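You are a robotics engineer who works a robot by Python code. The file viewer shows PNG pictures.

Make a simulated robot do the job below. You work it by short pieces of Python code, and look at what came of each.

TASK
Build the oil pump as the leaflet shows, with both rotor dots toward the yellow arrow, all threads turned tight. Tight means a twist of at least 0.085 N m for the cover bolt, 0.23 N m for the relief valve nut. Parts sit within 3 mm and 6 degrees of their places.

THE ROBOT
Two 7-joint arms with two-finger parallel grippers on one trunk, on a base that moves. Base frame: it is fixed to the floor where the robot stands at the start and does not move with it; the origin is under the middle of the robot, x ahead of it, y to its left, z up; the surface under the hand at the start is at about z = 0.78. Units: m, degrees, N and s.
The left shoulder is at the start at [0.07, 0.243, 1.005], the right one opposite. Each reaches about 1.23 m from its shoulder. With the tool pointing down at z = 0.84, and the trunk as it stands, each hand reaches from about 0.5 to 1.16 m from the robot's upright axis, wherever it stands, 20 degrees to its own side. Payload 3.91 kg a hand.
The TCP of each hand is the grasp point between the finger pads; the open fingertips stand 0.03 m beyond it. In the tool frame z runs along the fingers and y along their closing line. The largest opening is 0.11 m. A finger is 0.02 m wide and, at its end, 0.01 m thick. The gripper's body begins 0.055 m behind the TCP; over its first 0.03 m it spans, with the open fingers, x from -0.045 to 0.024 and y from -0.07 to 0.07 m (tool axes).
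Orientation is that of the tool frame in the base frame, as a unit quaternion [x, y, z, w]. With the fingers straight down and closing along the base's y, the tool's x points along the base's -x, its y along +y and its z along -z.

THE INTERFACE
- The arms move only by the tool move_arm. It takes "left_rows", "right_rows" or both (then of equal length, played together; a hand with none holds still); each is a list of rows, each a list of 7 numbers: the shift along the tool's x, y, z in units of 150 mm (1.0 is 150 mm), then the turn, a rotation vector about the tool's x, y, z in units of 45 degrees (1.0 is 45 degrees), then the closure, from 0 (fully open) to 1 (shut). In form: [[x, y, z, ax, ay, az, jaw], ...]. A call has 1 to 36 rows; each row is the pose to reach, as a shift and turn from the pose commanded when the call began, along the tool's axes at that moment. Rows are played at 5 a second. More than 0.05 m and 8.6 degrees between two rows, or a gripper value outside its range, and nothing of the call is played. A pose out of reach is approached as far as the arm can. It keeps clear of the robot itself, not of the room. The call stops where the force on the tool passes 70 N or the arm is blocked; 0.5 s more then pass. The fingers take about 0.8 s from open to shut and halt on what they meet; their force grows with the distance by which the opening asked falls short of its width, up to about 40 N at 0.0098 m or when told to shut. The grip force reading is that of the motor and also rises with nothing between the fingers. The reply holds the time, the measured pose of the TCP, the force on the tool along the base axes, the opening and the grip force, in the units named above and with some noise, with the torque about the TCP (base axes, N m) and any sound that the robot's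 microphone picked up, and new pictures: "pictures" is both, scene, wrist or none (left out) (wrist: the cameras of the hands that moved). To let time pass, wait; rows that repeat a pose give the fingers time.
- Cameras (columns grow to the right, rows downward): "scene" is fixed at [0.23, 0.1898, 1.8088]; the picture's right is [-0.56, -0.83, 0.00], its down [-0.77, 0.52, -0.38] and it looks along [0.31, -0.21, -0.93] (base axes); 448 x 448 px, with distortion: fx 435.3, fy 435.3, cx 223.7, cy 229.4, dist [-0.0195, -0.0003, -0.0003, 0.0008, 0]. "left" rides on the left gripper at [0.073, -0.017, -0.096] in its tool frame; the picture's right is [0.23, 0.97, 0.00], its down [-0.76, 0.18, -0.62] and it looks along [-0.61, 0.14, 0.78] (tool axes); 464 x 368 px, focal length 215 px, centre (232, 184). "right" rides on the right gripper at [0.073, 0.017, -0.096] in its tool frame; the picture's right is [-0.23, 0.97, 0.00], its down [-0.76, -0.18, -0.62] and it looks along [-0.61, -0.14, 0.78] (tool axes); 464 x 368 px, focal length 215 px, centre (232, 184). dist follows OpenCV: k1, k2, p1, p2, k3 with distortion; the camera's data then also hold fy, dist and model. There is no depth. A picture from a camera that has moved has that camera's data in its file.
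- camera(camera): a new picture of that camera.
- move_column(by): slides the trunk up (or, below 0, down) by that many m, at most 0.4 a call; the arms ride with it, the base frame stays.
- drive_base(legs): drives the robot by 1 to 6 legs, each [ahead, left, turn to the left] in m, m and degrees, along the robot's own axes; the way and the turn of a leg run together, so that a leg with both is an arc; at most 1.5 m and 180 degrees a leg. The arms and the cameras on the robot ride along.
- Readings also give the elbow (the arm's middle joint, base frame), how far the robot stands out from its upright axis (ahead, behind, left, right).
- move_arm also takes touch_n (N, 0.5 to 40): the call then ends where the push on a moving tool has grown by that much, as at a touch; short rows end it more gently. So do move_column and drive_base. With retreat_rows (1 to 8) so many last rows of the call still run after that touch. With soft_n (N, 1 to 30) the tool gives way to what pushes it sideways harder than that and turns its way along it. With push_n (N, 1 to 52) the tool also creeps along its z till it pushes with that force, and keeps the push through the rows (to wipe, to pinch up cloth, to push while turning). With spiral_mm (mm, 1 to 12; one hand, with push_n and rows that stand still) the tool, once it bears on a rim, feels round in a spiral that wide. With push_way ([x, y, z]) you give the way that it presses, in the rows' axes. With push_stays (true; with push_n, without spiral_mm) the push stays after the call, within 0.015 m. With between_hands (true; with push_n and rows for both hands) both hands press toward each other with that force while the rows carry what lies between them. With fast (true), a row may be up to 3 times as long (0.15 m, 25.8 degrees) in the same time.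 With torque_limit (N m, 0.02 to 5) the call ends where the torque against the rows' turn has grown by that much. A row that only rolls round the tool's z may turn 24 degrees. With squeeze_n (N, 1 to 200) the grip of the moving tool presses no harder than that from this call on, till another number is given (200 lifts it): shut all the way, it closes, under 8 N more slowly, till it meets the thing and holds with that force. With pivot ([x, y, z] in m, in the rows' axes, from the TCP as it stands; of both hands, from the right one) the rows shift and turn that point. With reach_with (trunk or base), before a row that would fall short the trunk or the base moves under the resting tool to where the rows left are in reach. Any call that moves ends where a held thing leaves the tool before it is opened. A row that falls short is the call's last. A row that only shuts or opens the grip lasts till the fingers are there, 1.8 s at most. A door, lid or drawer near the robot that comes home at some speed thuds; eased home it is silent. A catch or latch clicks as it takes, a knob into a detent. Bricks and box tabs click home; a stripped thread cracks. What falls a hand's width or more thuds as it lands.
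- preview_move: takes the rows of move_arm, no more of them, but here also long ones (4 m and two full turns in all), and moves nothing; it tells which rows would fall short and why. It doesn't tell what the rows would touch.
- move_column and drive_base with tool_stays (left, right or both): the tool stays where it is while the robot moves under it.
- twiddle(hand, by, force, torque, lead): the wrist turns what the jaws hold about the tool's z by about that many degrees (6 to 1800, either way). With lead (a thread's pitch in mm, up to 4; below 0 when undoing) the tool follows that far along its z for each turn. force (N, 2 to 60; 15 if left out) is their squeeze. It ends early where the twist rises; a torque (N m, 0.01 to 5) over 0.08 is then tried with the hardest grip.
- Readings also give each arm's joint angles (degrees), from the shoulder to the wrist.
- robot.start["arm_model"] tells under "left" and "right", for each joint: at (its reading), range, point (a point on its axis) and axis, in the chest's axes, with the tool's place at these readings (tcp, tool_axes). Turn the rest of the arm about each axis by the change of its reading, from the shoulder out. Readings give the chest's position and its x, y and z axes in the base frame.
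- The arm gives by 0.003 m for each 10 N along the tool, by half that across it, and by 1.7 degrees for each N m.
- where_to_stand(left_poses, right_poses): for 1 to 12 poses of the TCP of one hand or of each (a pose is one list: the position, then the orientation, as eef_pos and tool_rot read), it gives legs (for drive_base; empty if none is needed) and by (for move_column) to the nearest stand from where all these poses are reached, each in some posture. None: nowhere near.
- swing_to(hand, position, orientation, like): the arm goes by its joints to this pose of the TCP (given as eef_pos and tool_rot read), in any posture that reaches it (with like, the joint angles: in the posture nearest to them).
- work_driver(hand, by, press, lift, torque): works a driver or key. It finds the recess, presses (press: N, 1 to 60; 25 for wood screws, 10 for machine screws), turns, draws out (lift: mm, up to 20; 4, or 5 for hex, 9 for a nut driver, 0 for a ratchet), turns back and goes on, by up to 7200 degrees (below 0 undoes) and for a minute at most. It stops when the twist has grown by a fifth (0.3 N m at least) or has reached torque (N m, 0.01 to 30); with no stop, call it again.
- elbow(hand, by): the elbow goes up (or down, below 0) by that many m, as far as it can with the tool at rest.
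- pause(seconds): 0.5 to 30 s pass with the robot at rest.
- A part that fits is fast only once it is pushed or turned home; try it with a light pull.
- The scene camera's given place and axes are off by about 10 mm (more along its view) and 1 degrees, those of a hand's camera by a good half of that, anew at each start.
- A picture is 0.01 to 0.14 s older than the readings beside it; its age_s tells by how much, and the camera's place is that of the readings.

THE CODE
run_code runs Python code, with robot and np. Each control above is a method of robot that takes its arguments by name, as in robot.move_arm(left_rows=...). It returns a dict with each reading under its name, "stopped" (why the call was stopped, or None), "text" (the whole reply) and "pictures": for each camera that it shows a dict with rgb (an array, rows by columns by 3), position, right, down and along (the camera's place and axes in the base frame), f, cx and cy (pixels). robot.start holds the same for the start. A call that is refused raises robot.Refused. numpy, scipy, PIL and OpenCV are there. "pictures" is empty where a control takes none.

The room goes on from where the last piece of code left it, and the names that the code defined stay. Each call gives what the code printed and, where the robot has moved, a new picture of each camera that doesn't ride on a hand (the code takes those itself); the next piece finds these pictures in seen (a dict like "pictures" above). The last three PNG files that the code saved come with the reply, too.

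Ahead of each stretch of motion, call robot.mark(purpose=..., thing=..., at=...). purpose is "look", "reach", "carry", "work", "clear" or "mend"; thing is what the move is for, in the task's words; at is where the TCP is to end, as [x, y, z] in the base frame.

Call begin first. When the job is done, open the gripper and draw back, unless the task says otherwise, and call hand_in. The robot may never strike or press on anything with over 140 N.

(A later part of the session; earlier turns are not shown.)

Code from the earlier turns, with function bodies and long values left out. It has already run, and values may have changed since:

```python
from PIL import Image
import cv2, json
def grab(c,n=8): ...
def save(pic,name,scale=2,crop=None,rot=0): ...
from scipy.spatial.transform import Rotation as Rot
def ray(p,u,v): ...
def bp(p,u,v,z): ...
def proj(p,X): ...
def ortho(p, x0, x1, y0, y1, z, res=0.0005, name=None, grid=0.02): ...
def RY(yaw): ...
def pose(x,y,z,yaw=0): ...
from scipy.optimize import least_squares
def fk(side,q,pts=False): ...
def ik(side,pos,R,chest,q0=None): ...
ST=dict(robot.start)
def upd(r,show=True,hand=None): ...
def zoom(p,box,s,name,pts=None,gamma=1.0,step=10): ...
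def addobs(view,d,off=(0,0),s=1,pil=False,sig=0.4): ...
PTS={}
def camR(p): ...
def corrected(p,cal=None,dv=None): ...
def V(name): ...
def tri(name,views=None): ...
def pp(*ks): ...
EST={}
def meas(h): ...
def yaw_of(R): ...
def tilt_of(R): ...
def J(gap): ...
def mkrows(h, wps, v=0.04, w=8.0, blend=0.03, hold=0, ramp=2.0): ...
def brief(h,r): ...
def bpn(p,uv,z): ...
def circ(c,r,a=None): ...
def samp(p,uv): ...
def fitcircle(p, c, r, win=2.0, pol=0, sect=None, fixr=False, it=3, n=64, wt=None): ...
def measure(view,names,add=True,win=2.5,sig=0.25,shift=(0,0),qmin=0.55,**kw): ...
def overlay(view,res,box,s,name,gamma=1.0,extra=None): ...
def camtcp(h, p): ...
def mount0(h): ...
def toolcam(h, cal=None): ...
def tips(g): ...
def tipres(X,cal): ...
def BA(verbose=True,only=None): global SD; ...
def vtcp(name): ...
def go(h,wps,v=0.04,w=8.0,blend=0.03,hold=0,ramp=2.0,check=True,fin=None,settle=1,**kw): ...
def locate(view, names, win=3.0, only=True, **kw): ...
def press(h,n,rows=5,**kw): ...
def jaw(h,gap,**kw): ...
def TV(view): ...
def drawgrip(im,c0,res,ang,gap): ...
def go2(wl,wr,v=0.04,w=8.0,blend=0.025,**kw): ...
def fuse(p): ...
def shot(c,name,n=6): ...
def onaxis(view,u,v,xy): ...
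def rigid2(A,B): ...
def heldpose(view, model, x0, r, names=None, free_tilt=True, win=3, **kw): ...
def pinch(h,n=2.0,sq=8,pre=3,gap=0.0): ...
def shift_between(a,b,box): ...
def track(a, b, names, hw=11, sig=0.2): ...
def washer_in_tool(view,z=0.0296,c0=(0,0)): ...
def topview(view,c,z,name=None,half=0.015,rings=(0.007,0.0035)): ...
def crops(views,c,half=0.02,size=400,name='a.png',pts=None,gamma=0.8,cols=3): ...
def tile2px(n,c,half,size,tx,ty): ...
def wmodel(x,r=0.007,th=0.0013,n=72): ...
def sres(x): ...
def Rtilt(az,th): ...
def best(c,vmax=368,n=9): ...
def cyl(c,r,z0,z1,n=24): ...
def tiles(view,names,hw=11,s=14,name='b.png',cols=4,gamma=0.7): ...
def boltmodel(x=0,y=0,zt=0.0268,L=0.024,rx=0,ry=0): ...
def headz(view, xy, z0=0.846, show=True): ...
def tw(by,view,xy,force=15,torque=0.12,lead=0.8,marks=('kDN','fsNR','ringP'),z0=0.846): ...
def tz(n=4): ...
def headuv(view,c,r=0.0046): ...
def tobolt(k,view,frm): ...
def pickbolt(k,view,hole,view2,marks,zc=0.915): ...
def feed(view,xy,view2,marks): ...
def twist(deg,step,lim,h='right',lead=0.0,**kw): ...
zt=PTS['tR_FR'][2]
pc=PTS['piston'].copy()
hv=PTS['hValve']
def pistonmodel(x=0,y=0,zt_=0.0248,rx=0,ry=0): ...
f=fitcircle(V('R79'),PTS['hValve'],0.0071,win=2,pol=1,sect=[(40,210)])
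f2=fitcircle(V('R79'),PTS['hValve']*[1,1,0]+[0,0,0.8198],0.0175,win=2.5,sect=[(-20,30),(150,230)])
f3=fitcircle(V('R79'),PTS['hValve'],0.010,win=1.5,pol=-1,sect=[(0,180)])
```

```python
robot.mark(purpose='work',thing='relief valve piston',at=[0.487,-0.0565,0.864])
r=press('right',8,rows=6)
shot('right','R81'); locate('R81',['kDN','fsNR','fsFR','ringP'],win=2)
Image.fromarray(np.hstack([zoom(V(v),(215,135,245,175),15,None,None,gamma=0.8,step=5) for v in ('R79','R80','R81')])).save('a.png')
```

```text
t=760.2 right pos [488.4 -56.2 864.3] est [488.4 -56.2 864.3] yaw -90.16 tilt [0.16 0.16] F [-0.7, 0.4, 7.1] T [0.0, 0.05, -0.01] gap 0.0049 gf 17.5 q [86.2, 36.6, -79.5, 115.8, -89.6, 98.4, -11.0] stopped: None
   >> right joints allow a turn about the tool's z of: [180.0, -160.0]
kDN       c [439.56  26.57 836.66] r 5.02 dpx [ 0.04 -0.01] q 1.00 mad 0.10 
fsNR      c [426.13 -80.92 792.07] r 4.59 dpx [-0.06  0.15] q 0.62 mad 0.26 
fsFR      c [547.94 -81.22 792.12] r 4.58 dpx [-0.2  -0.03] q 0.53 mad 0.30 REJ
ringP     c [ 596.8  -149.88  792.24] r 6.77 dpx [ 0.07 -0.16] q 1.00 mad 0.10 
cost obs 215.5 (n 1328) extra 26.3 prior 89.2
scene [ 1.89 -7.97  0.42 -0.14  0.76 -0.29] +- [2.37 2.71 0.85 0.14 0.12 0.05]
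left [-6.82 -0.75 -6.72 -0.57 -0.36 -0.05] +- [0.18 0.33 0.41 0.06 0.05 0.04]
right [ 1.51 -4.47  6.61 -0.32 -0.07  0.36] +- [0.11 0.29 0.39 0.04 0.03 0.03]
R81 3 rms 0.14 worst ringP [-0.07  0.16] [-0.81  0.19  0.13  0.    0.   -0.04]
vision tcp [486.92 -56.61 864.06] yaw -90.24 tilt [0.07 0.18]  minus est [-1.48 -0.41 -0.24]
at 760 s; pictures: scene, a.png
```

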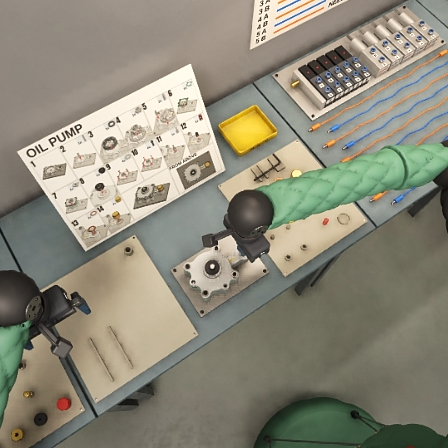

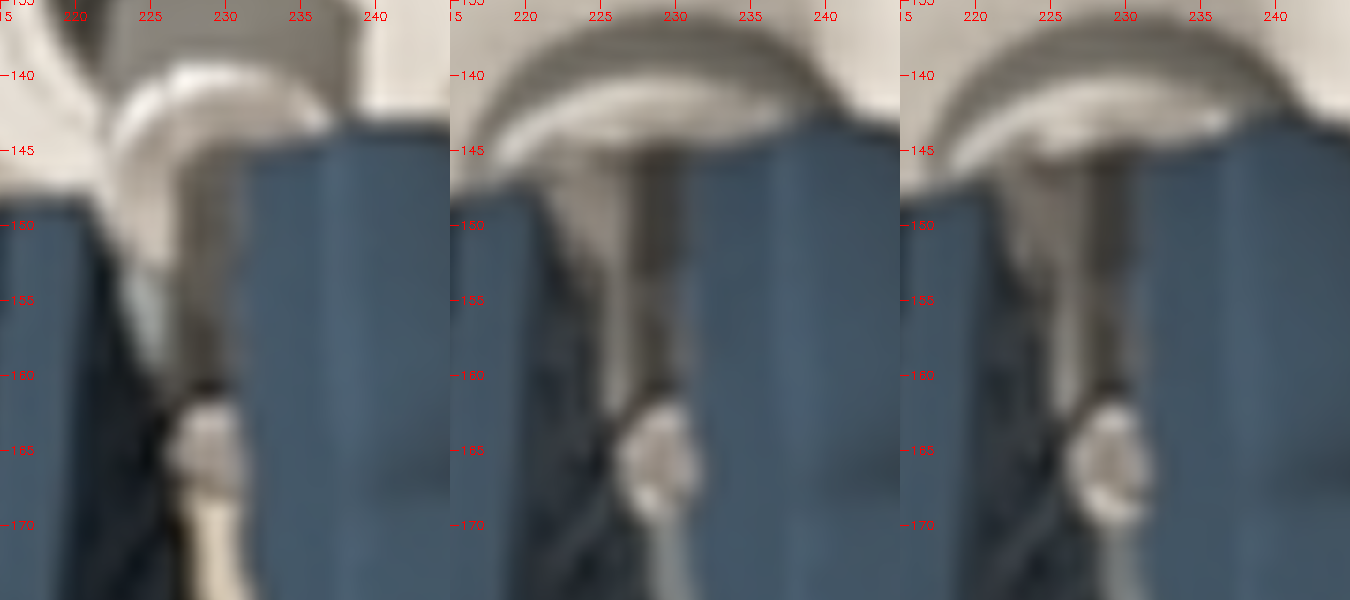

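```python
p,R=vtcp('R81'); EST['right']=(p-[0,0,0.0027],R); sp=PTS['spring']
robot.mark(purpose='clear',thing='relief valve piston',at=[float(p[0]),float(p[1]),0.89])
go('right',[((p[0],p[1],p[2]-0.0003),R,None)],v=0.004,ramp=0,fin=0.022,settle=0)
robot.mark(purpose='reach',thing='spring',at=[float(sp[0]),float(sp[1]),0.8296])
go('right',[((p[0],p[1],0.892),-90,None),((sp[0],sp[1]+0.01,0.880),-90,0.024),((sp[0],sp[1],0.843),-90,None)],v=0.04,hold=1)
shot('right','R82')
pts=cyl(sp,0.0058,zt,sp[2])
zoom(V('R82'),(205,120,255,175),16,'a.png',proj(V('R82'),pts),gamma=0.8,step=5)
zoom(V('R82'),(0,0,464,260),2.6,'b.png',proj(V('R82'),np.array([PTS[n] for n in ['pegW3','pegW4','cu','nut','spring','ringC','tR_NR','tR_FR','dh2']])),step=20)
```

```text
t=761.0 right pos [487.7 -56.7 864.2] est [486.9 -56.6 863.8] yaw -90.16 tilt [0.   0.16] F [-0.4, 0.0, -0.4] T [0.0, 0.0, 0.02] gap 0.0218 gf 0.2 q [86.2, 36.5, -79.5, 115.8, -89.6, 98.5, -10.8] stopped: None
   >> right joints allow a turn about the tool's z of: [180.0, -160.0]
t=764.0 right pos [ 444.4 -285.6  843.8] est [ 444.7 -286.2  843. ] yaw -89.68 tilt [-0.24 -0.08] F [-0.3, -0.3, -0.5] T [-0.01, -0.03, 0.02] gap 0.024 gf 0.1 q [83.1, 62.5, -77.6, 124.9, -89.3, 96.9, -28.3] stopped: None
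   >> right joints allow a turn about the tool's z of: [200.0, -140.0]
at 764 s; pictures: scene, a.png, b.png
```

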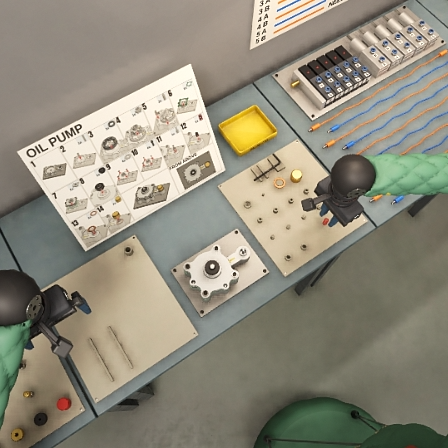

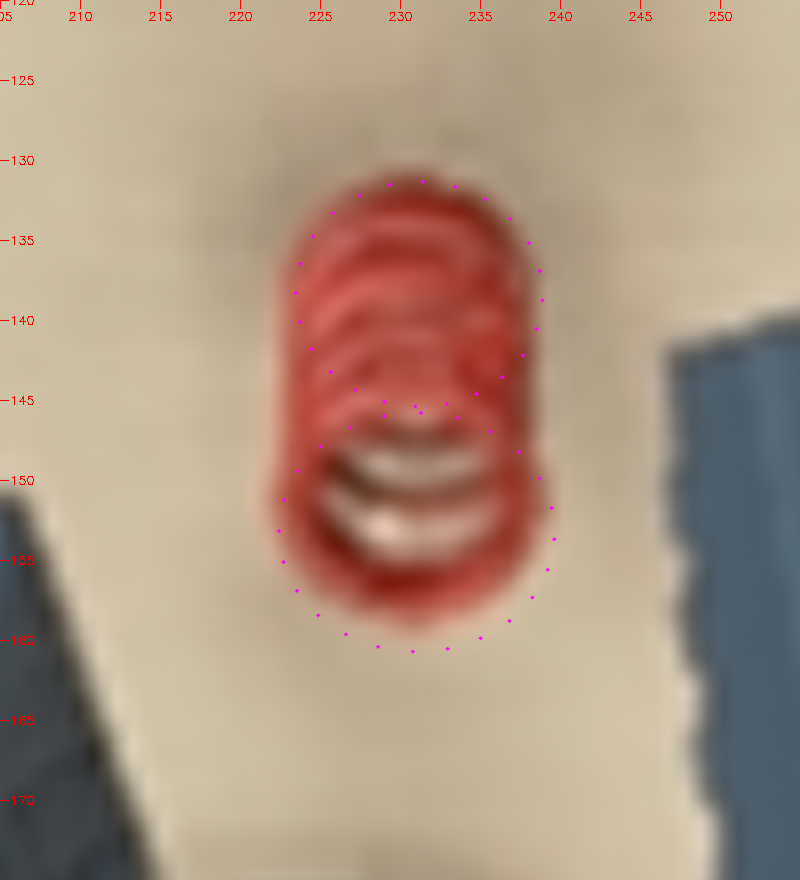

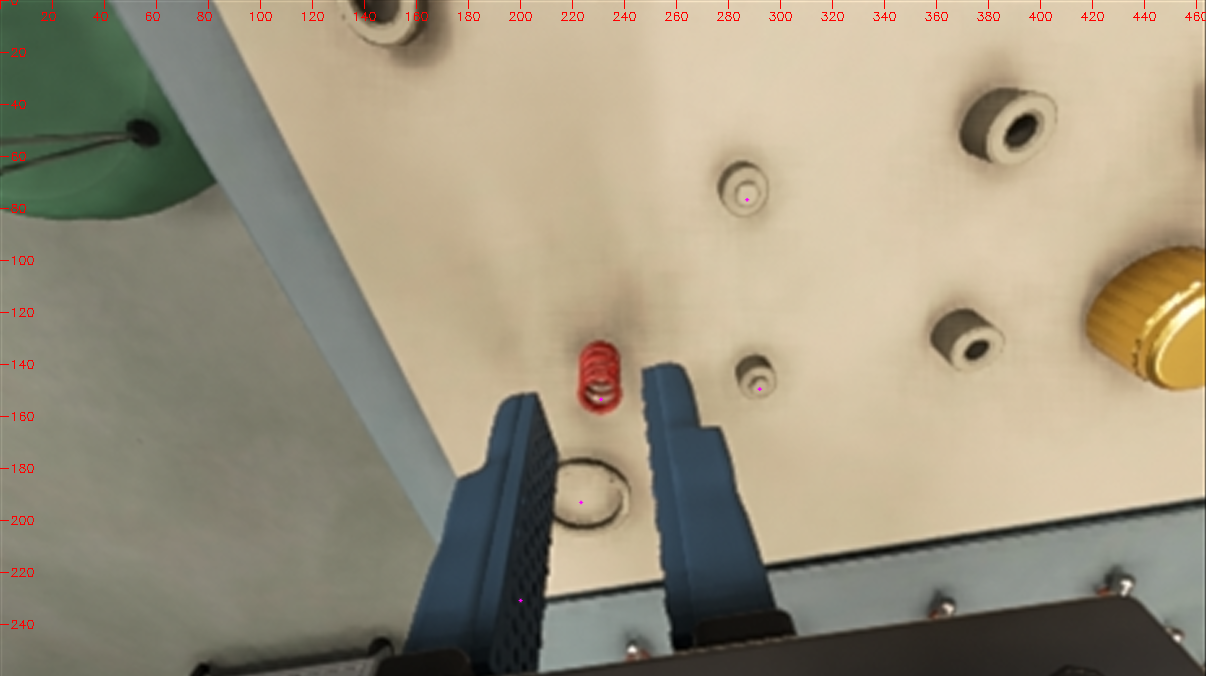

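```python
addobs('R82',{'spring':(230.5,151.6),'pegW3':(287.3,74.6),'pegW4':(291.9,147.7)},sig=0.45); BA(only=['R82']); pp('spring')
EST['right']=vtcp('R82'); sp=PTS['spring'].copy(); print(EST['right'][0])
go('right',[((sp[0],sp[1],0.839),-90,None),((sp[0],sp[1],0.8293),-90,None)],v=0.004,ramp=1,fin=0.0,squeeze_n=8)
assert 0.009<ST['right_finger_gap']<0.013
robot.mark(purpose='carry',thing='spring',at=[0.4871,-0.0573,0.862])
go('right',[((sp[0],sp[1],0.885),-90,None),((0.4871,-0.0573,0.903),-90,None),((0.4871,-0.0573,0.8895),-90,None)],v=0.035,hold=2,ramp=3)
shot('right','R83'); locate('R83',['kDN','fsNR','fsFR','ringP'])
def springmodel(x=0,y=0,z0=0.0225,L=0.0217):
    a=np.linspace(0,2*np.pi,24,endpoint=False); return np.vstack([circ([x,y,z0],0.0058,a),circ([x,y,z0+L],0.0058,a)])
zoom(V('R83'),(205,120,255,175),16,'a.png',np.vstack([proj(TV('R83'),springmodel()),proj(V('R83'),circ([0.4871,-0.0573,0.8393],0.0029)[::4])]),gamma=0.8,step=5)
```

```text
cost obs 216.0 (n 1334) extra 26.2 prior 90.3
scene [ 2.03 -7.99  0.53 -0.14  0.76 -0.29] +- [2.36 2.71 0.85 0.14 0.12 0.05]
left [-6.82 -0.76 -6.68 -0.57 -0.36 -0.05] +- [0.18 0.33 0.41 0.06 0.05 0.04]
right [ 1.51 -4.48  6.65 -0.32 -0.07  0.36] +- [0.11 0.29 0.39 0.04 0.03 0.03]
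R82 3 rms 0.25 worst spring [0.27 0.16] [-0.07 -0.9   0.39 -0.03  0.    0.  ]
spring [ 444.7 -286.1  806.7] [0.2 0.2 0.5]
[ 0.4442 -0.2863  0.8446]
t=767.1 right pos [ 446.3 -287.   829.6] est [ 444.7 -286.1  829.3] yaw -90.32 tilt [ 0.08 -0.08] F [1.3, 0.0, 1.1] T [0.04, 0.01, -0.02] gap 0.0112 gf 8.5 q [81.8, 62.6, -78.1, 125.0, -90.9, 95.8, -27.9] stopped: None
   >> right joints allow a turn about the tool's z of: [200.0, -140.0]
t=770.6 right pos [489.6 -57.5 888.9] est [487.1 -57.3 889.5] yaw -90.32 tilt [ 0.08 -0.08] F [-0.3, -0.6, 0.3] T [0.02, -0.03, 0.02] gap 0.0113 gf 8.0 q [87.6, 36.3, -78.1, 115.4, -87.9, 100.2, -10.9] stopped: None
   >> right joints allow a turn about the tool's z of: [180.0, -160.0]
kDN       c [439.55  26.56 836.66] r 4.93 dpx [-0.01  0.01] q 0.97 mad 0.10 
fsNR      c [426.29 -80.75 792.07] r 4.49 dpx [ 0.02 -0.03] q 0.73 mad 0.23 
fsFR      c [548.13 -81.29 792.12] r 4.60 dpx [ 0.03 -0.  ] q 0.62 mad 0.20 
ringP     c [ 596.77 -150.32  792.27] r 6.94 dpx [0.   0.16] q 0.97 mad 0.10 
cost obs 216.2 (n 1342) extra 26.2 prior 91.3
scene [ 2.03 -8.01  0.5  -0.15  0.76 -0.29] +- [2.36 2.71 0.85 0.14 0.12 0.05]
left [-6.82 -0.76 -6.7  -0.57 -0.36 -0.05] +- [0.18 0.33 0.41 0.06 0.05 0.04]
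right [ 1.51 -4.47  6.64 -0.32 -0.07  0.36] +- [0.11 0.29 0.39 0.04 0.03 0.03]
R83 4 rms 0.08 worst ringP [-0.   -0.16] [-0.07  0.58 -0.64  0.04  0.02  0.01]
vision tcp [488.91 -56.78 888.29] yaw -90.28 tilt [ 0.08 -0.04]  minus est [ 1.81  0.52 -1.21]
at 771 s; pictures: scene, a.png
```

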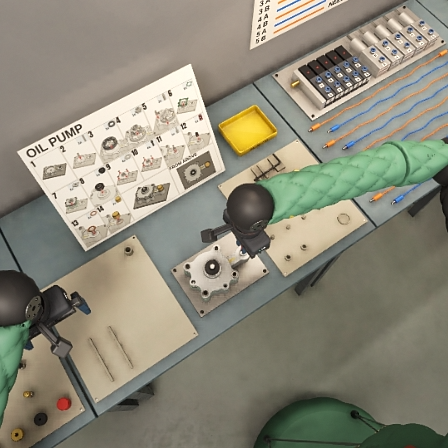

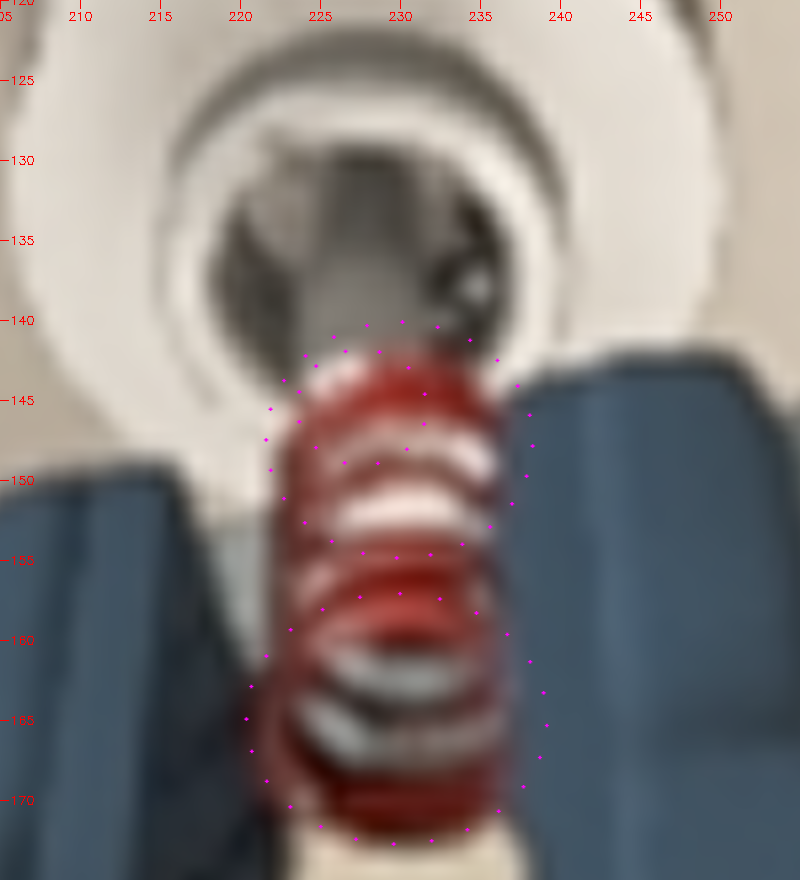

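```python
EST['right']=vtcp('R83')
go('right',[((0.4869,-0.0563,0.8865),-90,None),((0.4869,-0.0563,0.8588),-90,None)],v=0.004,ramp=1,touch_n=1.5)
shot('right','R84'); locate('R84',['kDN','fsNR','fsFR','ringP'],win=2)
zoom(V('R84'),(205,125,255,180),16,'a.png',None,gamma=0.8,step=5)
```

```text
t=772.7 right pos [487.4 -57.3 870.1] est [487.4 -57.3 870.1] yaw -89.76 tilt [-0.08 -0.24] F [-0.2, 0.1, 0.1] T [0.05, -0.01, 0.03] gap 0.0111 gf 8.0 q [86.3, 36.4, -78.8, 115.8, -89.3, 99.4, -11.2] stopped: stopped in row 8 (right hand): the force on the tool changed by as much as was asked; the commanded pose now lies on the row's line, as far along as the tool got
   >> right joints allow a turn about the tool's z of: [180.0, -160.0]
   >> stopped in row 8 (right hand): the force on the tool changed by as much as was asked; the commanded pose now lies on the row's line, as far along as the tool got
kDN       c [439.56  26.53 836.66] r 5.00 dpx [0.05 0.06] q 0.97 mad 0.09 
fsNR      c [426.05 -80.76 792.09] r 4.62 dpx [-0.2   0.02] q 0.81 mad 0.19 
fsFR      c [548.13 -81.25 792.13] r 4.50 dpx [ 0.03 -0.06] q 0.61 mad 0.23 
ringP     c [ 596.87 -150.15  792.31] r 6.89 dpx [0.11 0.03] q 0.88 mad 0.10 
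cost obs 216.9 (n 1350) extra 26.1 prior 92.0
scene [ 2.05 -8.    0.48 -0.14  0.76 -0.29] +- [2.36 2.71 0.85 0.14 0.12 0.05]
left [-6.83 -0.76 -6.72 -0.57 -0.36 -0.05] +- [0.18 0.33 0.41 0.06 0.05 0.04]
right [ 1.5  -4.47  6.62 -0.32 -0.07  0.36] +- [0.11 0.29 0.38 0.04 0.03 0.03]
R84 4 rms 0.13 worst fsNR [ 0.21 -0.01] [ 0.03  0.73 -0.22  0.02  0.   -0.02]
vision tcp [486.4  -57.06 869.15] yaw -89.78 tilt [-0.02 -0.18]  minus est [-1.    0.24 -0.95]
at 773 s; pictures: scene, a.png
```

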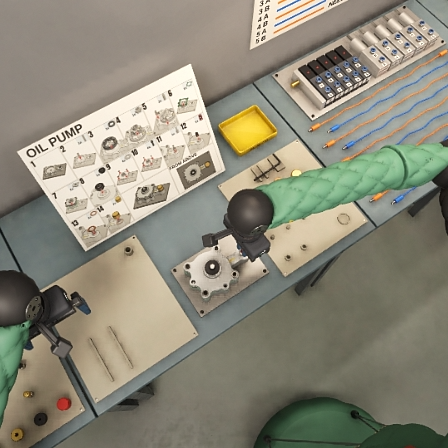

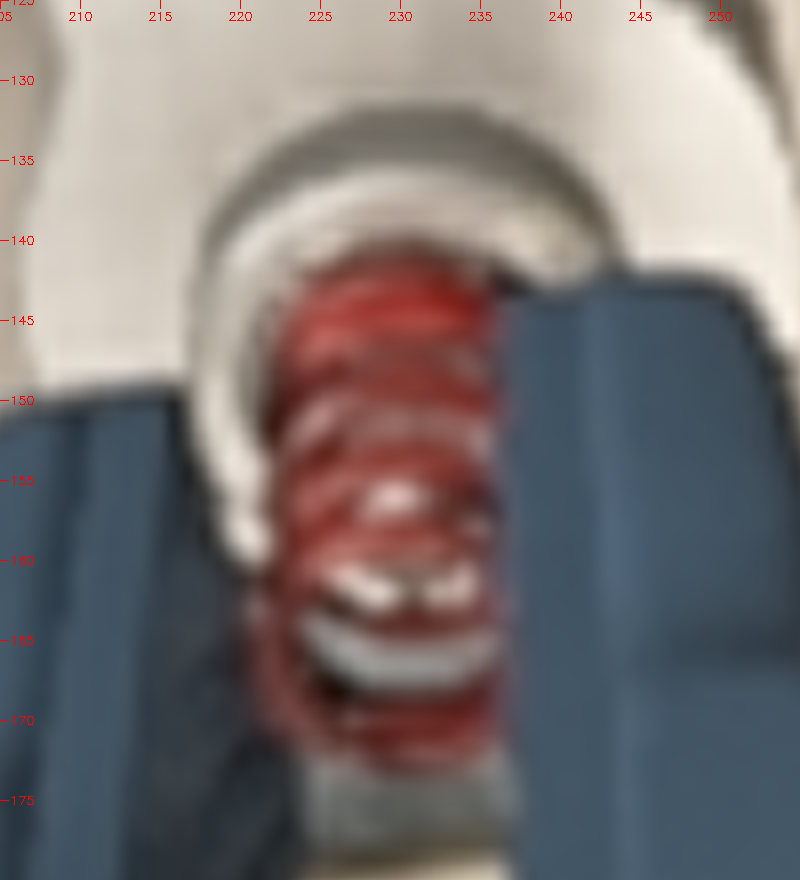

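```python
EST['right']=vtcp('R84')
go('right',[((0.4870,-0.0564,0.8685),-90,None),((0.4870,-0.0564,0.8588),-90,None)],v=0.003,ramp=1,touch_n=2.5)
shot('right','R85'); locate('R85',['kDN','fsNR','fsFR','ringP'],win=2)
zoom(V('R85'),(205,125,255,180),16,'a.png',None,gamma=0.8,step=5)
```

```text
t=773.9 right pos [488.4 -56.5 867.1] est [488.4 -56.5 867.1] yaw -90.16 tilt [ 0.16 -0.  ] F [-0.1, -0.4, -0.3] T [0.0, 0.0, 0.02] gap 0.0111 gf 7.3 q [86.1, 36.5, -78.8, 115.9, -89.6, 99.0, -10.8] stopped: stopped in row 3 (right hand): the force on the tool changed by as much as was asked; the commanded pose now lies on the row's line, as far along as the tool got
   >> right joints allow a turn about the tool's z of: [180.0, -160.0]
   >> stopped in row 3 (right hand): the force on the tool changed by as much as was asked; the commanded pose now lies on the row's line, as far along as the tool got
kDN       c [439.58  26.55 836.64] r 5.01 dpx [ 0.06 -0.01] q 0.92 mad 0.09 
fsNR      c [426.13 -80.9  792.08] r 4.69 dpx [-0.07  0.12] q 0.67 mad 0.20 
fsFR      c [547.98 -81.06 792.11] r 4.67 dpx [-0.15 -0.2 ] q 0.61 mad 0.29 
ringP     c [ 597.09 -150.22  792.33] r 6.88 dpx [0.31 0.05] q 0.80 mad 0.09 
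cost obs 218.4 (n 1358) extra 26.0 prior 92.5
scene [ 2.06 -7.97  0.49 -0.14  0.76 -0.29] +- [2.36 2.71 0.85 0.14 0.12 0.05]
left [-6.84 -0.76 -6.7  -0.57 -0.36 -0.05] +- [0.18 0.33 0.41 0.06 0.05 0.04]
right [ 1.51 -4.47  6.63 -0.32 -0.07  0.36] +- [0.11 0.29 0.38 0.04 0.03 0.03]
R85 4 rms 0.21 worst ringP [-0.27 -0.05] [-0.55 -0.2   0.03  0.01  0.01 -0.04]
vision tcp [487.21 -56.23 867.53] yaw -90.22 tilt [0.16 0.1 ]  minus est [-1.19  0.27  0.43]
at 774 s; pictures: scene, a.png
```

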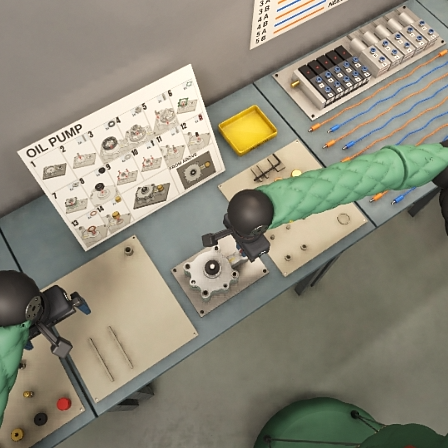

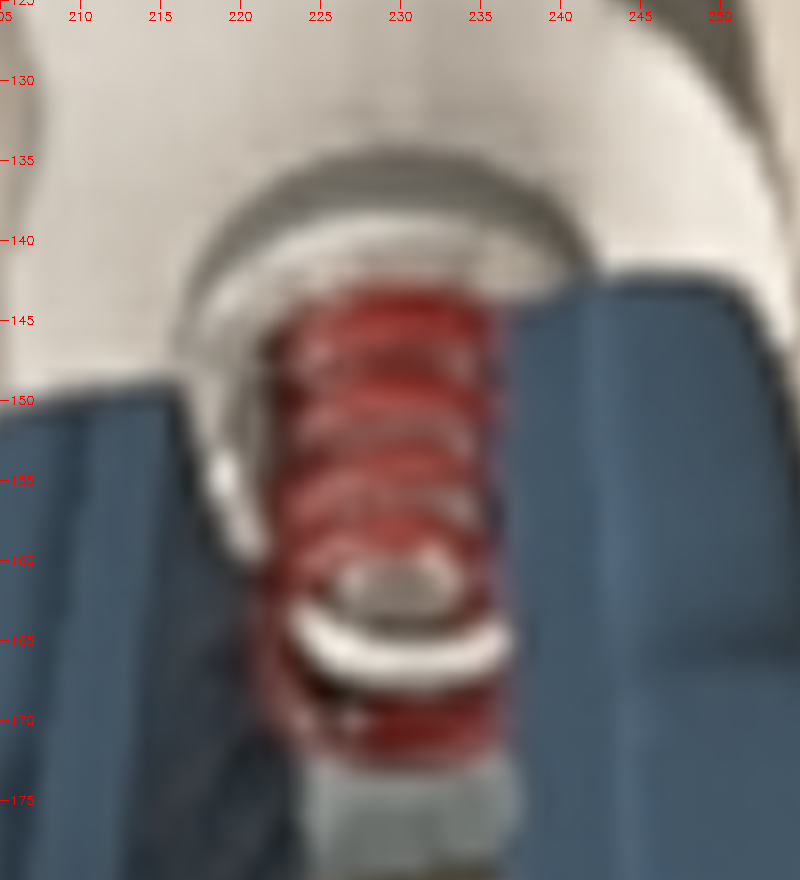

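```python
print(onaxis('R85',229.8,160.6,(0.4871,-0.0573)))
r=press('right',3,rows=7)
shot('right','R86'); locate('R86',['kDN','fsNR','fsFR','ringP'],win=2)
zoom(V('R86'),(205,125,255,180),16,'a.png',None,gamma=0.8,step=5)
```

```text
[487.   -57.27 838.13]
t=775.5 right pos [486.8 -56.7 862.3] est [486.8 -56.7 862.3] yaw -90.16 tilt [ 0.16 -0.  ] F [1.0, -2.2, 0.8] T [-0.08, -0.01, -0.03] gap 0.0111 gf 7.7 q [85.8, 36.5, -79.0, 116.0, -90.1, 98.8, -10.7] stopped: None
   >> right joints allow a turn about the tool's z of: [180.0, -160.0]
kDN       c [439.52  26.5  836.63] r 5.02 dpx [0.02 0.12] q 0.95 mad 0.10 
fsNR      c [426.14 -80.79 792.08] r 4.71 dpx [-0.09  0.02] q 0.66 mad 0.20 
fsFR      c [548.06 -81.02 792.11] r 4.70 dpx [-0.04 -0.25] q 0.64 mad 0.28 
ringP     c [ 596.83 -150.04  792.33] r 6.87 dpx [ 0.06 -0.04] q 0.95 mad 0.18 
cost obs 219.2 (n 1366) extra 26.1 prior 93.9
scene [ 2.08 -7.95  0.47 -0.14  0.75 -0.29] +- [2.36 2.7  0.85 0.14 0.12 0.05]
left [-6.85 -0.76 -6.71 -0.57 -0.35 -0.05] +- [0.18 0.33 0.41 0.06 0.05 0.04]
right [ 1.5  -4.47  6.61 -0.32 -0.07  0.36] +- [0.11 0.29 0.38 0.04 0.03 0.03]
R86 4 rms 0.15 worst fsFR [0.04 0.25] [ 0.42  0.46  0.86 -0.02 -0.02 -0.05]
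vision tcp [486.82 -56.18 862.13] yaw -90.22 tilt [0.21 0.03]  minus est [ 0.02  0.52 -0.17]
at 776 s; pictures: scene, a.png
```

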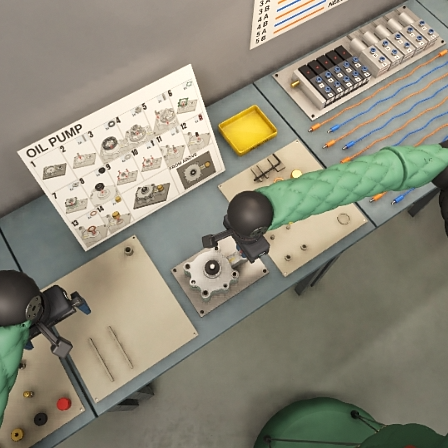

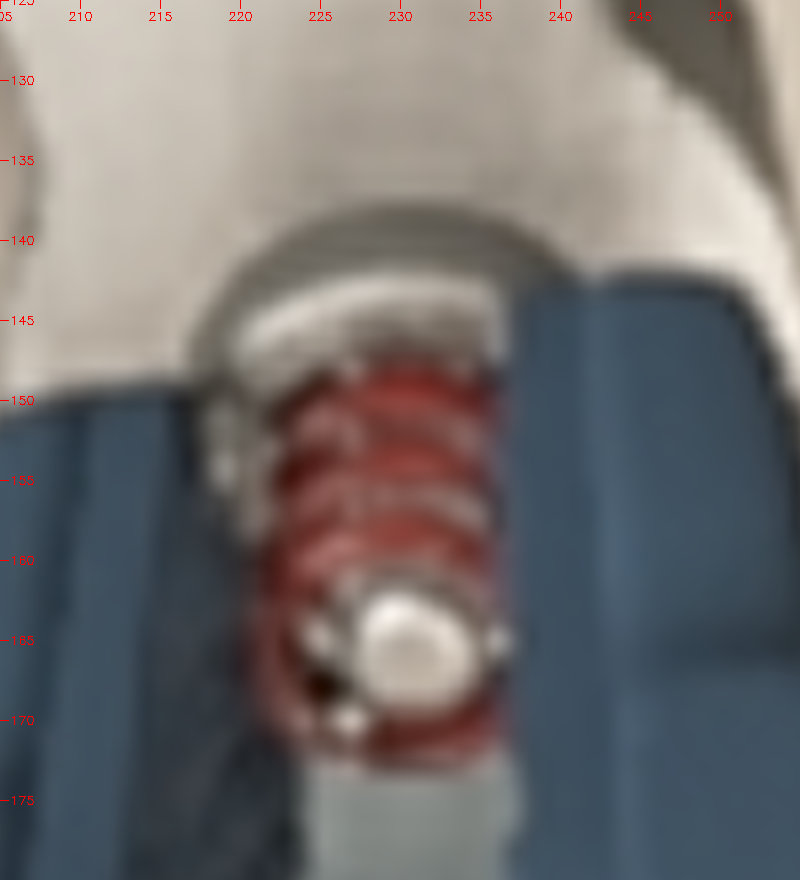

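```python
for v in ('R73','R78','R68'):
    fo=fitcircle(V(v),PTS['cu'],0.0154,win=2,wt=(-1,0,1.5)); 
    print(v,'outer',np.round(fo['c']*1e3,2),round(fo['r']*1e3,2),fo['q'])
im=ortho(V('R78'),0.5798,0.6198,-0.2751,-0.2351,PTS['cu'][2],0.00008)[:500,:500].copy()
im2=ortho(V('R73'),0.5798,0.6198,-0.2751,-0.2351,PTS['cu'][2],0.00008)[:500,:500].copy()
im3=ortho(V('R43'),0.4671,0.5071,-0.0773,-0.0373,0.8272,0.00008)[:500,:500].copy()
for I,rs in ((im,(15.5,10.5)),(im2,(15.5,10.5)),(im3,(10,7))):
    for r_ in rs:
        for a in np.linspace(0,2*np.pi,36,endpoint=False): cv2.circle(I,(int(250+r_/0.08*np.cos(a)),int(250+r_/0.08*np.sin(a))),1,(0,0,255),-1)
Image.fromarray(np.hstack([im,im2,im3])).save('a.png')
c_=PTS['cu']
crops(['R52','R59','R79'],c_-[0,0,0.003],0.022,500,name='b.png',pts=np.vstack([circ(c_,0.0155)[::2],circ(c_-[0,0,0.002],0.0155)[::2]]))
```

```text
R73 outer [ 599.89 -255.09  794.22] 15.73 0.96875
R78 outer [ 599.95 -254.99  794.22] 15.49 0.9375
R68 outer [ 599.76 -255.01  794.22] 16.02 0.78125
at 776 s; pictures: a.png, b.png
```

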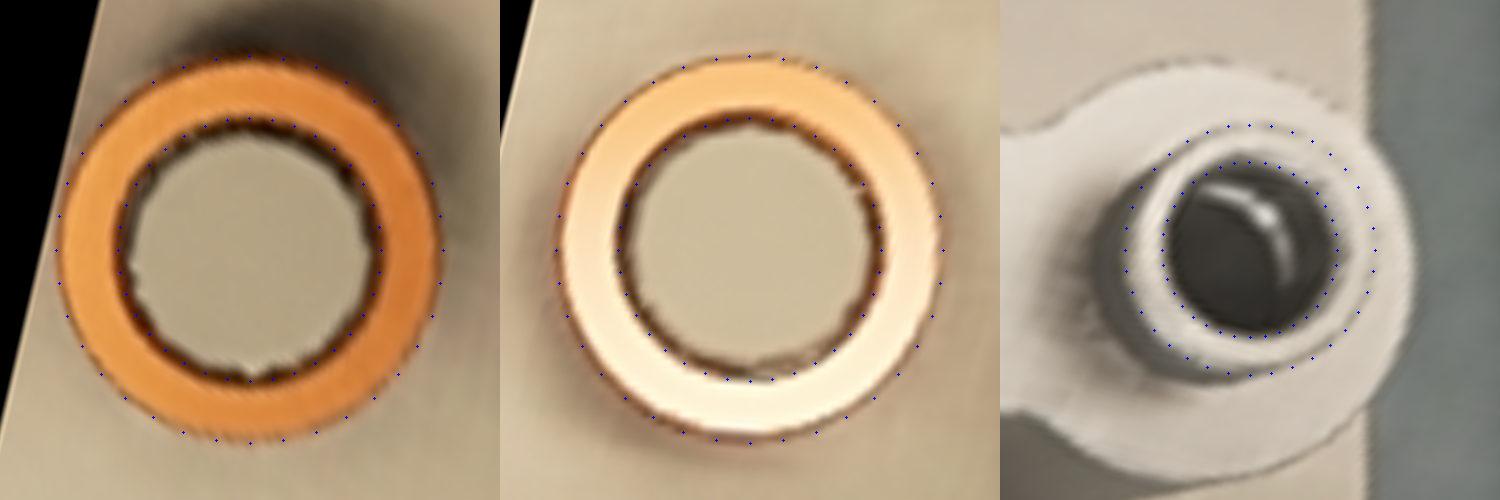

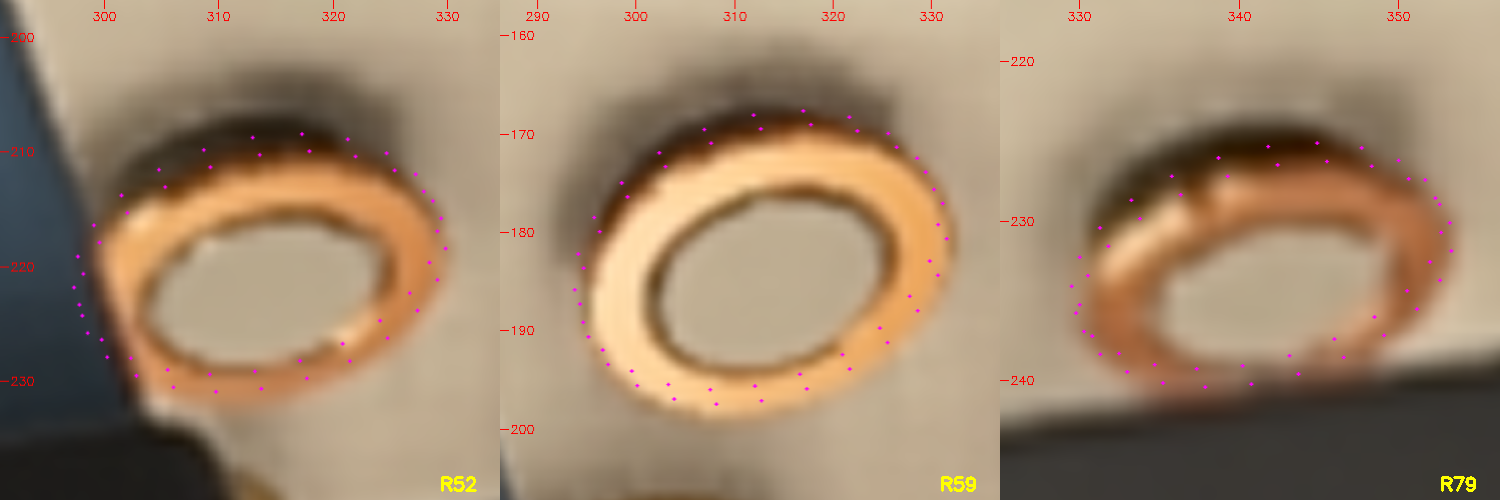

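```python
x=np.array([599.8,-255.1,795.3,15.3])
for it in range(2):
    Es={}
    for v in ('R52','R59','R68','R73','R78','R39','R19'):
        p=V(v); az=np.degrees(np.arctan2(*(x[:2]*1e-3-p['position'][:2])[::-1]))
        f=fitcircle(p,x[:3]*1e-3,x[3]*1e-3,win=2,wt=(-1,0,1.5),sect=[(az-85,az+85)],fixr=True)
        if f: Es[v]=f['E']
    def res(x): return np.concatenate([np.linalg.norm(bpn(V(v),E,x[2]*1e-3)[:,:2]*1e3-x[:2],axis=1)-x[3] for v,E in Es.items()])
    s=least_squares(res,x,loss='cauchy',f_scale=0.2); x=s.x; print(np.round(x,2),np.median(abs(s.fun)))
CU=x[:3]*1e-3
for v in ('R52','R59','R68','R39','R19'):
    p=V(v); az=np.degrees(np.arctan2(*(x[:2]*1e-3-p['position'][:2])[::-1]))+180
    f=fitcircle(p,CU-[0,0,0.002],x[3]*1e-3,win=2,wt=(-1,0,1.5),sect=[(az-60,az+60)],fixr=True)
    if f: print(v,'bottom',onaxis(v,*f['uv'],CU[:2]),f['q'])
crops(['R52','R59','R73'],CU-[0,0,0.003],0.022,500,name='b.png',pts=np.vstack([circ(CU,x[3]*1e-3)[::2],circ(CU-[0,0,0.002],x[3]*1e-3)[::2]]))
```

```text
[ 599.9  -255.27  795.65   15.14] 0.212797739245687
[ 599.91 -255.3   795.64   15.12] 0.22544458459373207
R52 bottom [ 599.65 -255.36  793.58] 0.7142857142857143
R59 bottom [ 599.88 -255.31  792.71] 0.7619047619047619
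R68 bottom [ 600.1  -255.21  791.44] 1.0
R39 bottom [ 599.95 -255.3   793.16] 0.8571428571428571
R19 bottom [ 599.51 -256.25  790.85] 0.47619047619047616
at 776 s; pictures: b.png
```

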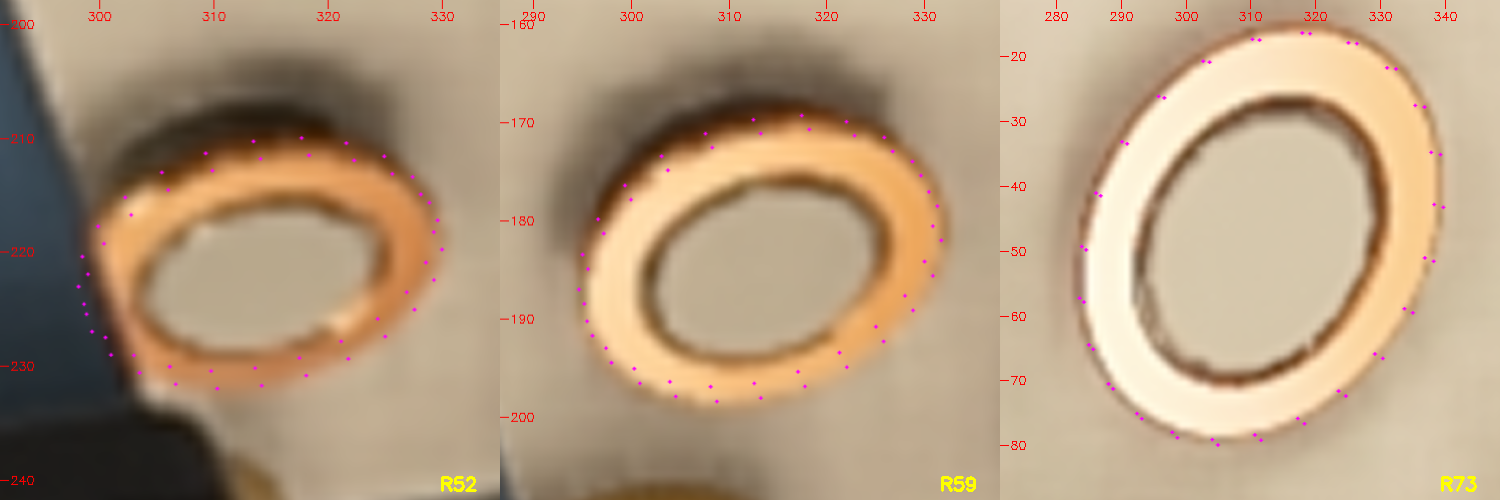

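```python
p,R=vtcp('R86'); EST['right']=(p-[0,0,0.0003],R)
robot.mark(purpose='clear',thing='spring',at=[float(p[0]),float(p[1]),0.89])
jaw('right',0.024)
robot.mark(purpose='reach',thing='copper washer',at=[float(CU[0]),float(CU[1]),0.8228])
go('right',[((p[0],p[1],0.892),-90,None),((CU[0]-0.004,CU[1]+0.008,0.872),-90,0.039),((CU[0],CU[1],0.832),-90,None)],v=0.04,hold=2)
shot('right','R87')
zoom(V('R87'),(185,115,275,190),10,'a.png',proj(V('R87'),circ(CU,0.01515)[::2]),gamma=0.8,step=5)
zoom(V('R87'),(0,0,464,260),2.6,'b.png',proj(V('R87'),np.array([PTS[n] for n in ['pegW3','pegW4','pegS','nut','ringC','tR_NR','tR_FR','dh2','keyEnd']])),step=20)
```

```text
t=776.1 right pos [487.2 -56.4 861.8] est [486.8 -56.2 861.8] yaw -90.24 tilt [ 0.16 -0.  ] F [-0.3, 0.5, 0.1] T [0.01, -0.01, -0.03] gap 0.024 gf 0.0 q [85.8, 36.4, -79.1, 115.9, -90.1, 98.9, -10.8] stopped: None
   >> right joints allow a turn about the tool's z of: [180.0, -160.0]
t=778.8 right pos [ 601.4 -254.3  830.1] est [ 599.9 -255.3  832. ] yaw -89.68 tilt [-0.24  0.08] F [0.2, 0.0, -0.1] T [0.0, 0.01, 0.01] gap 0.0392 gf 0.0 q [83.8, 49.7, -79.1, 103.8, -92.5, 96.8, -37.0] stopped: None
   >> right joints allow a turn about the tool's z of: [210.0, -130.0]
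at 779 s; pictures: scene, a.png, b.png
```

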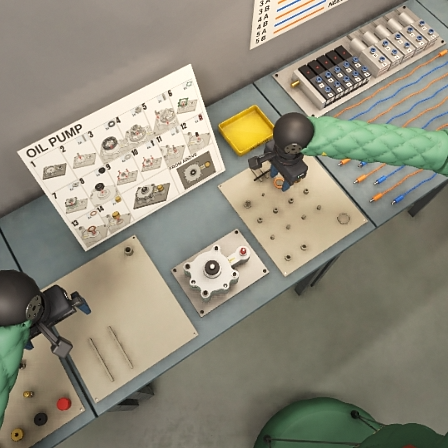

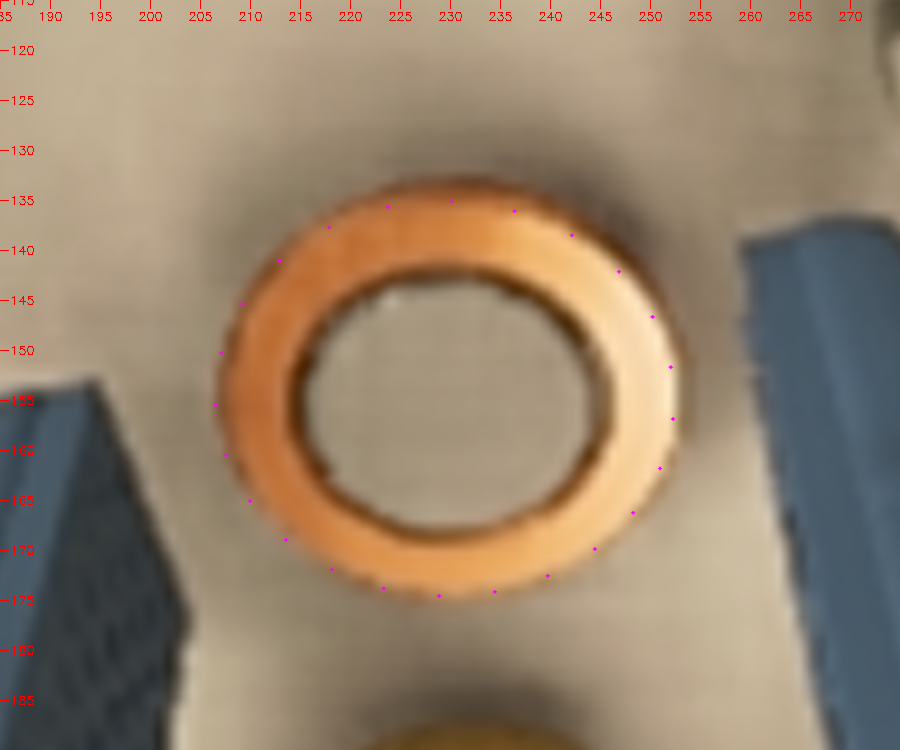

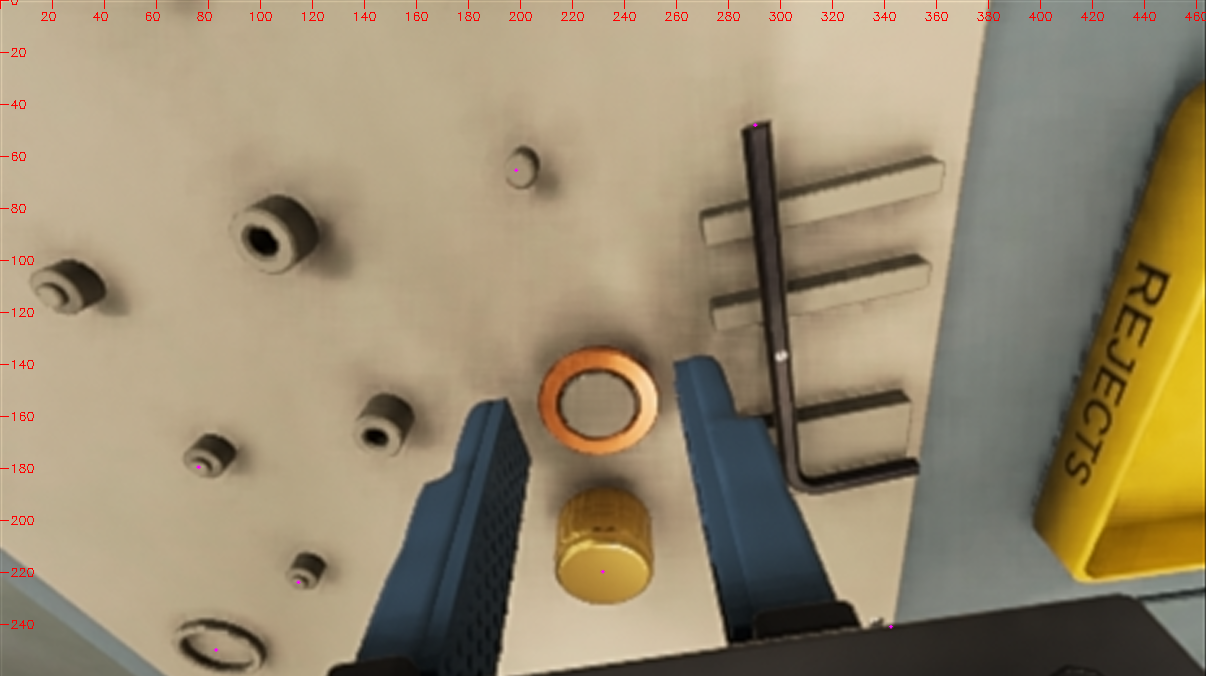

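```python
addobs('R87',{'pegS':(199.6,64.6),'pegW3':(77.3,179.2),'pegW4':(115.4,223.1)},sig=0.5); BA(only=['R87'])
f=fitcircle(V('R87'),CU,0.01515,win=2,wt=(-1,0,1.5),sect=[(170,370)],fixr=True); print(np.round(f['c']*1e3,2),f['q'])
EST['right']=vtcp('R87'); print(EST['right'][0]); cc=f['c']
go('right',[((cc[0],cc[1],0.828),-90,None),((cc[0],cc[1],0.8226),-90,None)],v=0.004,ramp=1,fin=0.0,squeeze_n=8)
shot('right','R88')
zoom(V('R88'),(185,115,275,190),10,'a.png',proj(TV('R88'),circ([0,0,0.0272],0.01515)[::2]),gamma=0.8,step=5)
```

```text
cost obs 219.5 (n 1372) extra 26.1 prior 94.3
scene [ 2.09 -7.92  0.47 -0.14  0.75 -0.29] +- [2.36 2.7  0.84 0.14 0.12 0.05]
left [-6.85 -0.76 -6.7  -0.57 -0.35 -0.05] +- [0.18 0.33 0.41 0.06 0.05 0.04]
right [ 1.5  -4.48  6.62 -0.32 -0.07  0.36] +- [0.11 0.29 0.38 0.04 0.03 0.03]
R87 3 rms 0.20 worst pegW3 [-0.13 -0.21] [-0.53 -0.05  0.29 -0.01  0.02 -0.01]
[ 600.13 -256.06  795.64] 0.5714285714285714
[ 0.5999 -0.2547  0.8302]
t=780.8 right pos [ 601.  -256.4  822.7] est [ 600.1 -256.1  822.6] yaw -90.00 tilt [-0.08 -0.24] F [0.3, 0.1, -0.5] T [-0.05, 0.01, -0.03] gap 0.0305 gf 10.3 q [83.4, 49.8, -79.3, 103.9, -93.3, 96.3, -36.6] stopped: None
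   >> right joints allow a turn about the tool's z of: [210.0, -130.0]
at 781 s; pictures: scene, a.png
```

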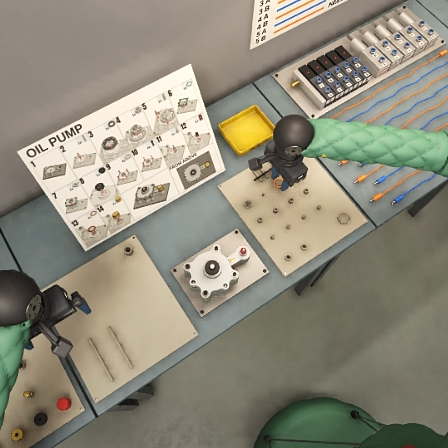

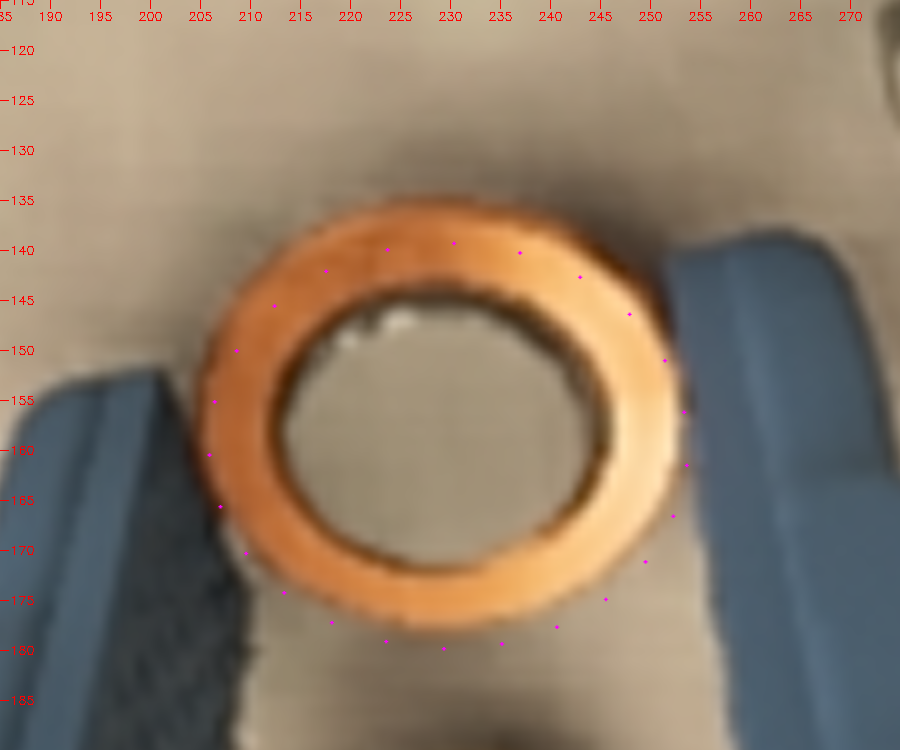

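```python
VB=np.array([0.4871,-0.0573])
robot.mark(purpose='carry',thing='copper washer',at=[0.4871,-0.0586,0.8505])
p,R=EST['right']
go('right',[((p[0],p[1],0.832),-90,None)],v=0.006,ramp=1)
go('right',[((p[0]-0.002,p[1]+0.004,0.875),-90,None),((VB[0]-0.0005,VB[1]-0.0013,0.888),-90,None),((VB[0]-0.0008,VB[1]-0.0013,0.861),-90,None)],v=0.03,blend=0.015,hold=2,ramp=3)
shot('right','R89'); locate('R89',['kDN','fsNR','fsFR','ringP'])
tv=TV('R89')
f=fitcircle(tv,[0.0013,0,0.0272],0.0152,win=3,wt=(-1,0,1.5),sect=[(120,240)],fixr=True); print('outer far',np.round(f['c']*1e3,2),f['q'])
g=fitcircle(tv,[0.0013,0,0.0272],0.0108,win=2.5,wt=(1,0,-1.5)); print('inner',np.round(g['c']*1e3,2),g['r'],g['q'])
zoom(V('R89'),(195,125,265,190),13,'a.png',np.vstack([proj(tv,circ(g['c'],g['r'])[::2]),proj(V('R89'),circ([*VB,0.8272],0.010))]),gamma=0.8,step=5)
```

```text
t=781.7 right pos [ 601.3 -257.1  832.6] est [ 600.1 -256.1  832. ] yaw -90.00 tilt [ 0.   -0.16] F [1.1, -0.1, -0.3] T [0.0, 0.0, -0.01] gap 0.0304 gf 10.2 q [83.9, 49.9, -78.9, 104.0, -92.8, 96.9, -36.5] stopped: None
   >> right joints allow a turn about the tool's z of: [210.0, -130.0]
t=784.8 right pos [488.3 -58.7 860.7] est [486.3 -58.6 861. ] yaw -90.00 tilt [ 0.08 -0.24] F [0.4, 0.4, 0.0] T [0.04, 0.0, -0.01] gap 0.0304 gf 10.2 q [86.1, 36.6, -78.8, 115.7, -89.5, 99.3, -11.2] stopped: None
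   >> right joints allow a turn about the tool's z of: [180.0, -160.0]
kDN       c [439.56  26.52 836.62] r 5.04 dpx [0.03 0.01] q 0.94 mad 0.09 
fsNR      c [426.2  -80.75 792.07] r 4.66 dpx [-0.05 -0.03] q 0.62 mad 0.25 
fsFR      c [548.06 -81.25 792.1 ] r 4.68 dpx [-0.04 -0.01] q 0.59 mad 0.23 
ringP     c [ 596.92 -150.16  792.34] r 6.85 dpx [0.12 0.04] q 0.83 mad 0.15 
cost obs 219.8 (n 1380) extra 26.0 prior 94.4
scene [ 2.1  -7.91  0.47 -0.14  0.75 -0.29] +- [2.36 2.7  0.84 0.14 0.12 0.05]
left [-6.85 -0.76 -6.7  -0.57 -0.35 -0.05] +- [0.18 0.33 0.41 0.06 0.05 0.04]
right [ 1.5  -4.48  6.61 -0.32 -0.07  0.36] +- [0.11 0.29 0.38 0.04 0.03 0.03]
R89 4 rms 0.08 worst ringP [-0.11 -0.04] [-0.1   0.25 -0.15  0.02  0.01 -0.  ]
vision tcp [488.08 -58.52 860.72] yaw -90.07 tilt [ 0.11 -0.12]  minus est [ 1.78  0.08 -0.28]
outer far [ 2.14  0.4  27.2 ] 0.8095238095238095
inner [ 2.37  0.07 27.2 ] 0.010381677612997521 0.703125
at 785 s; pictures: scene, a.png
```

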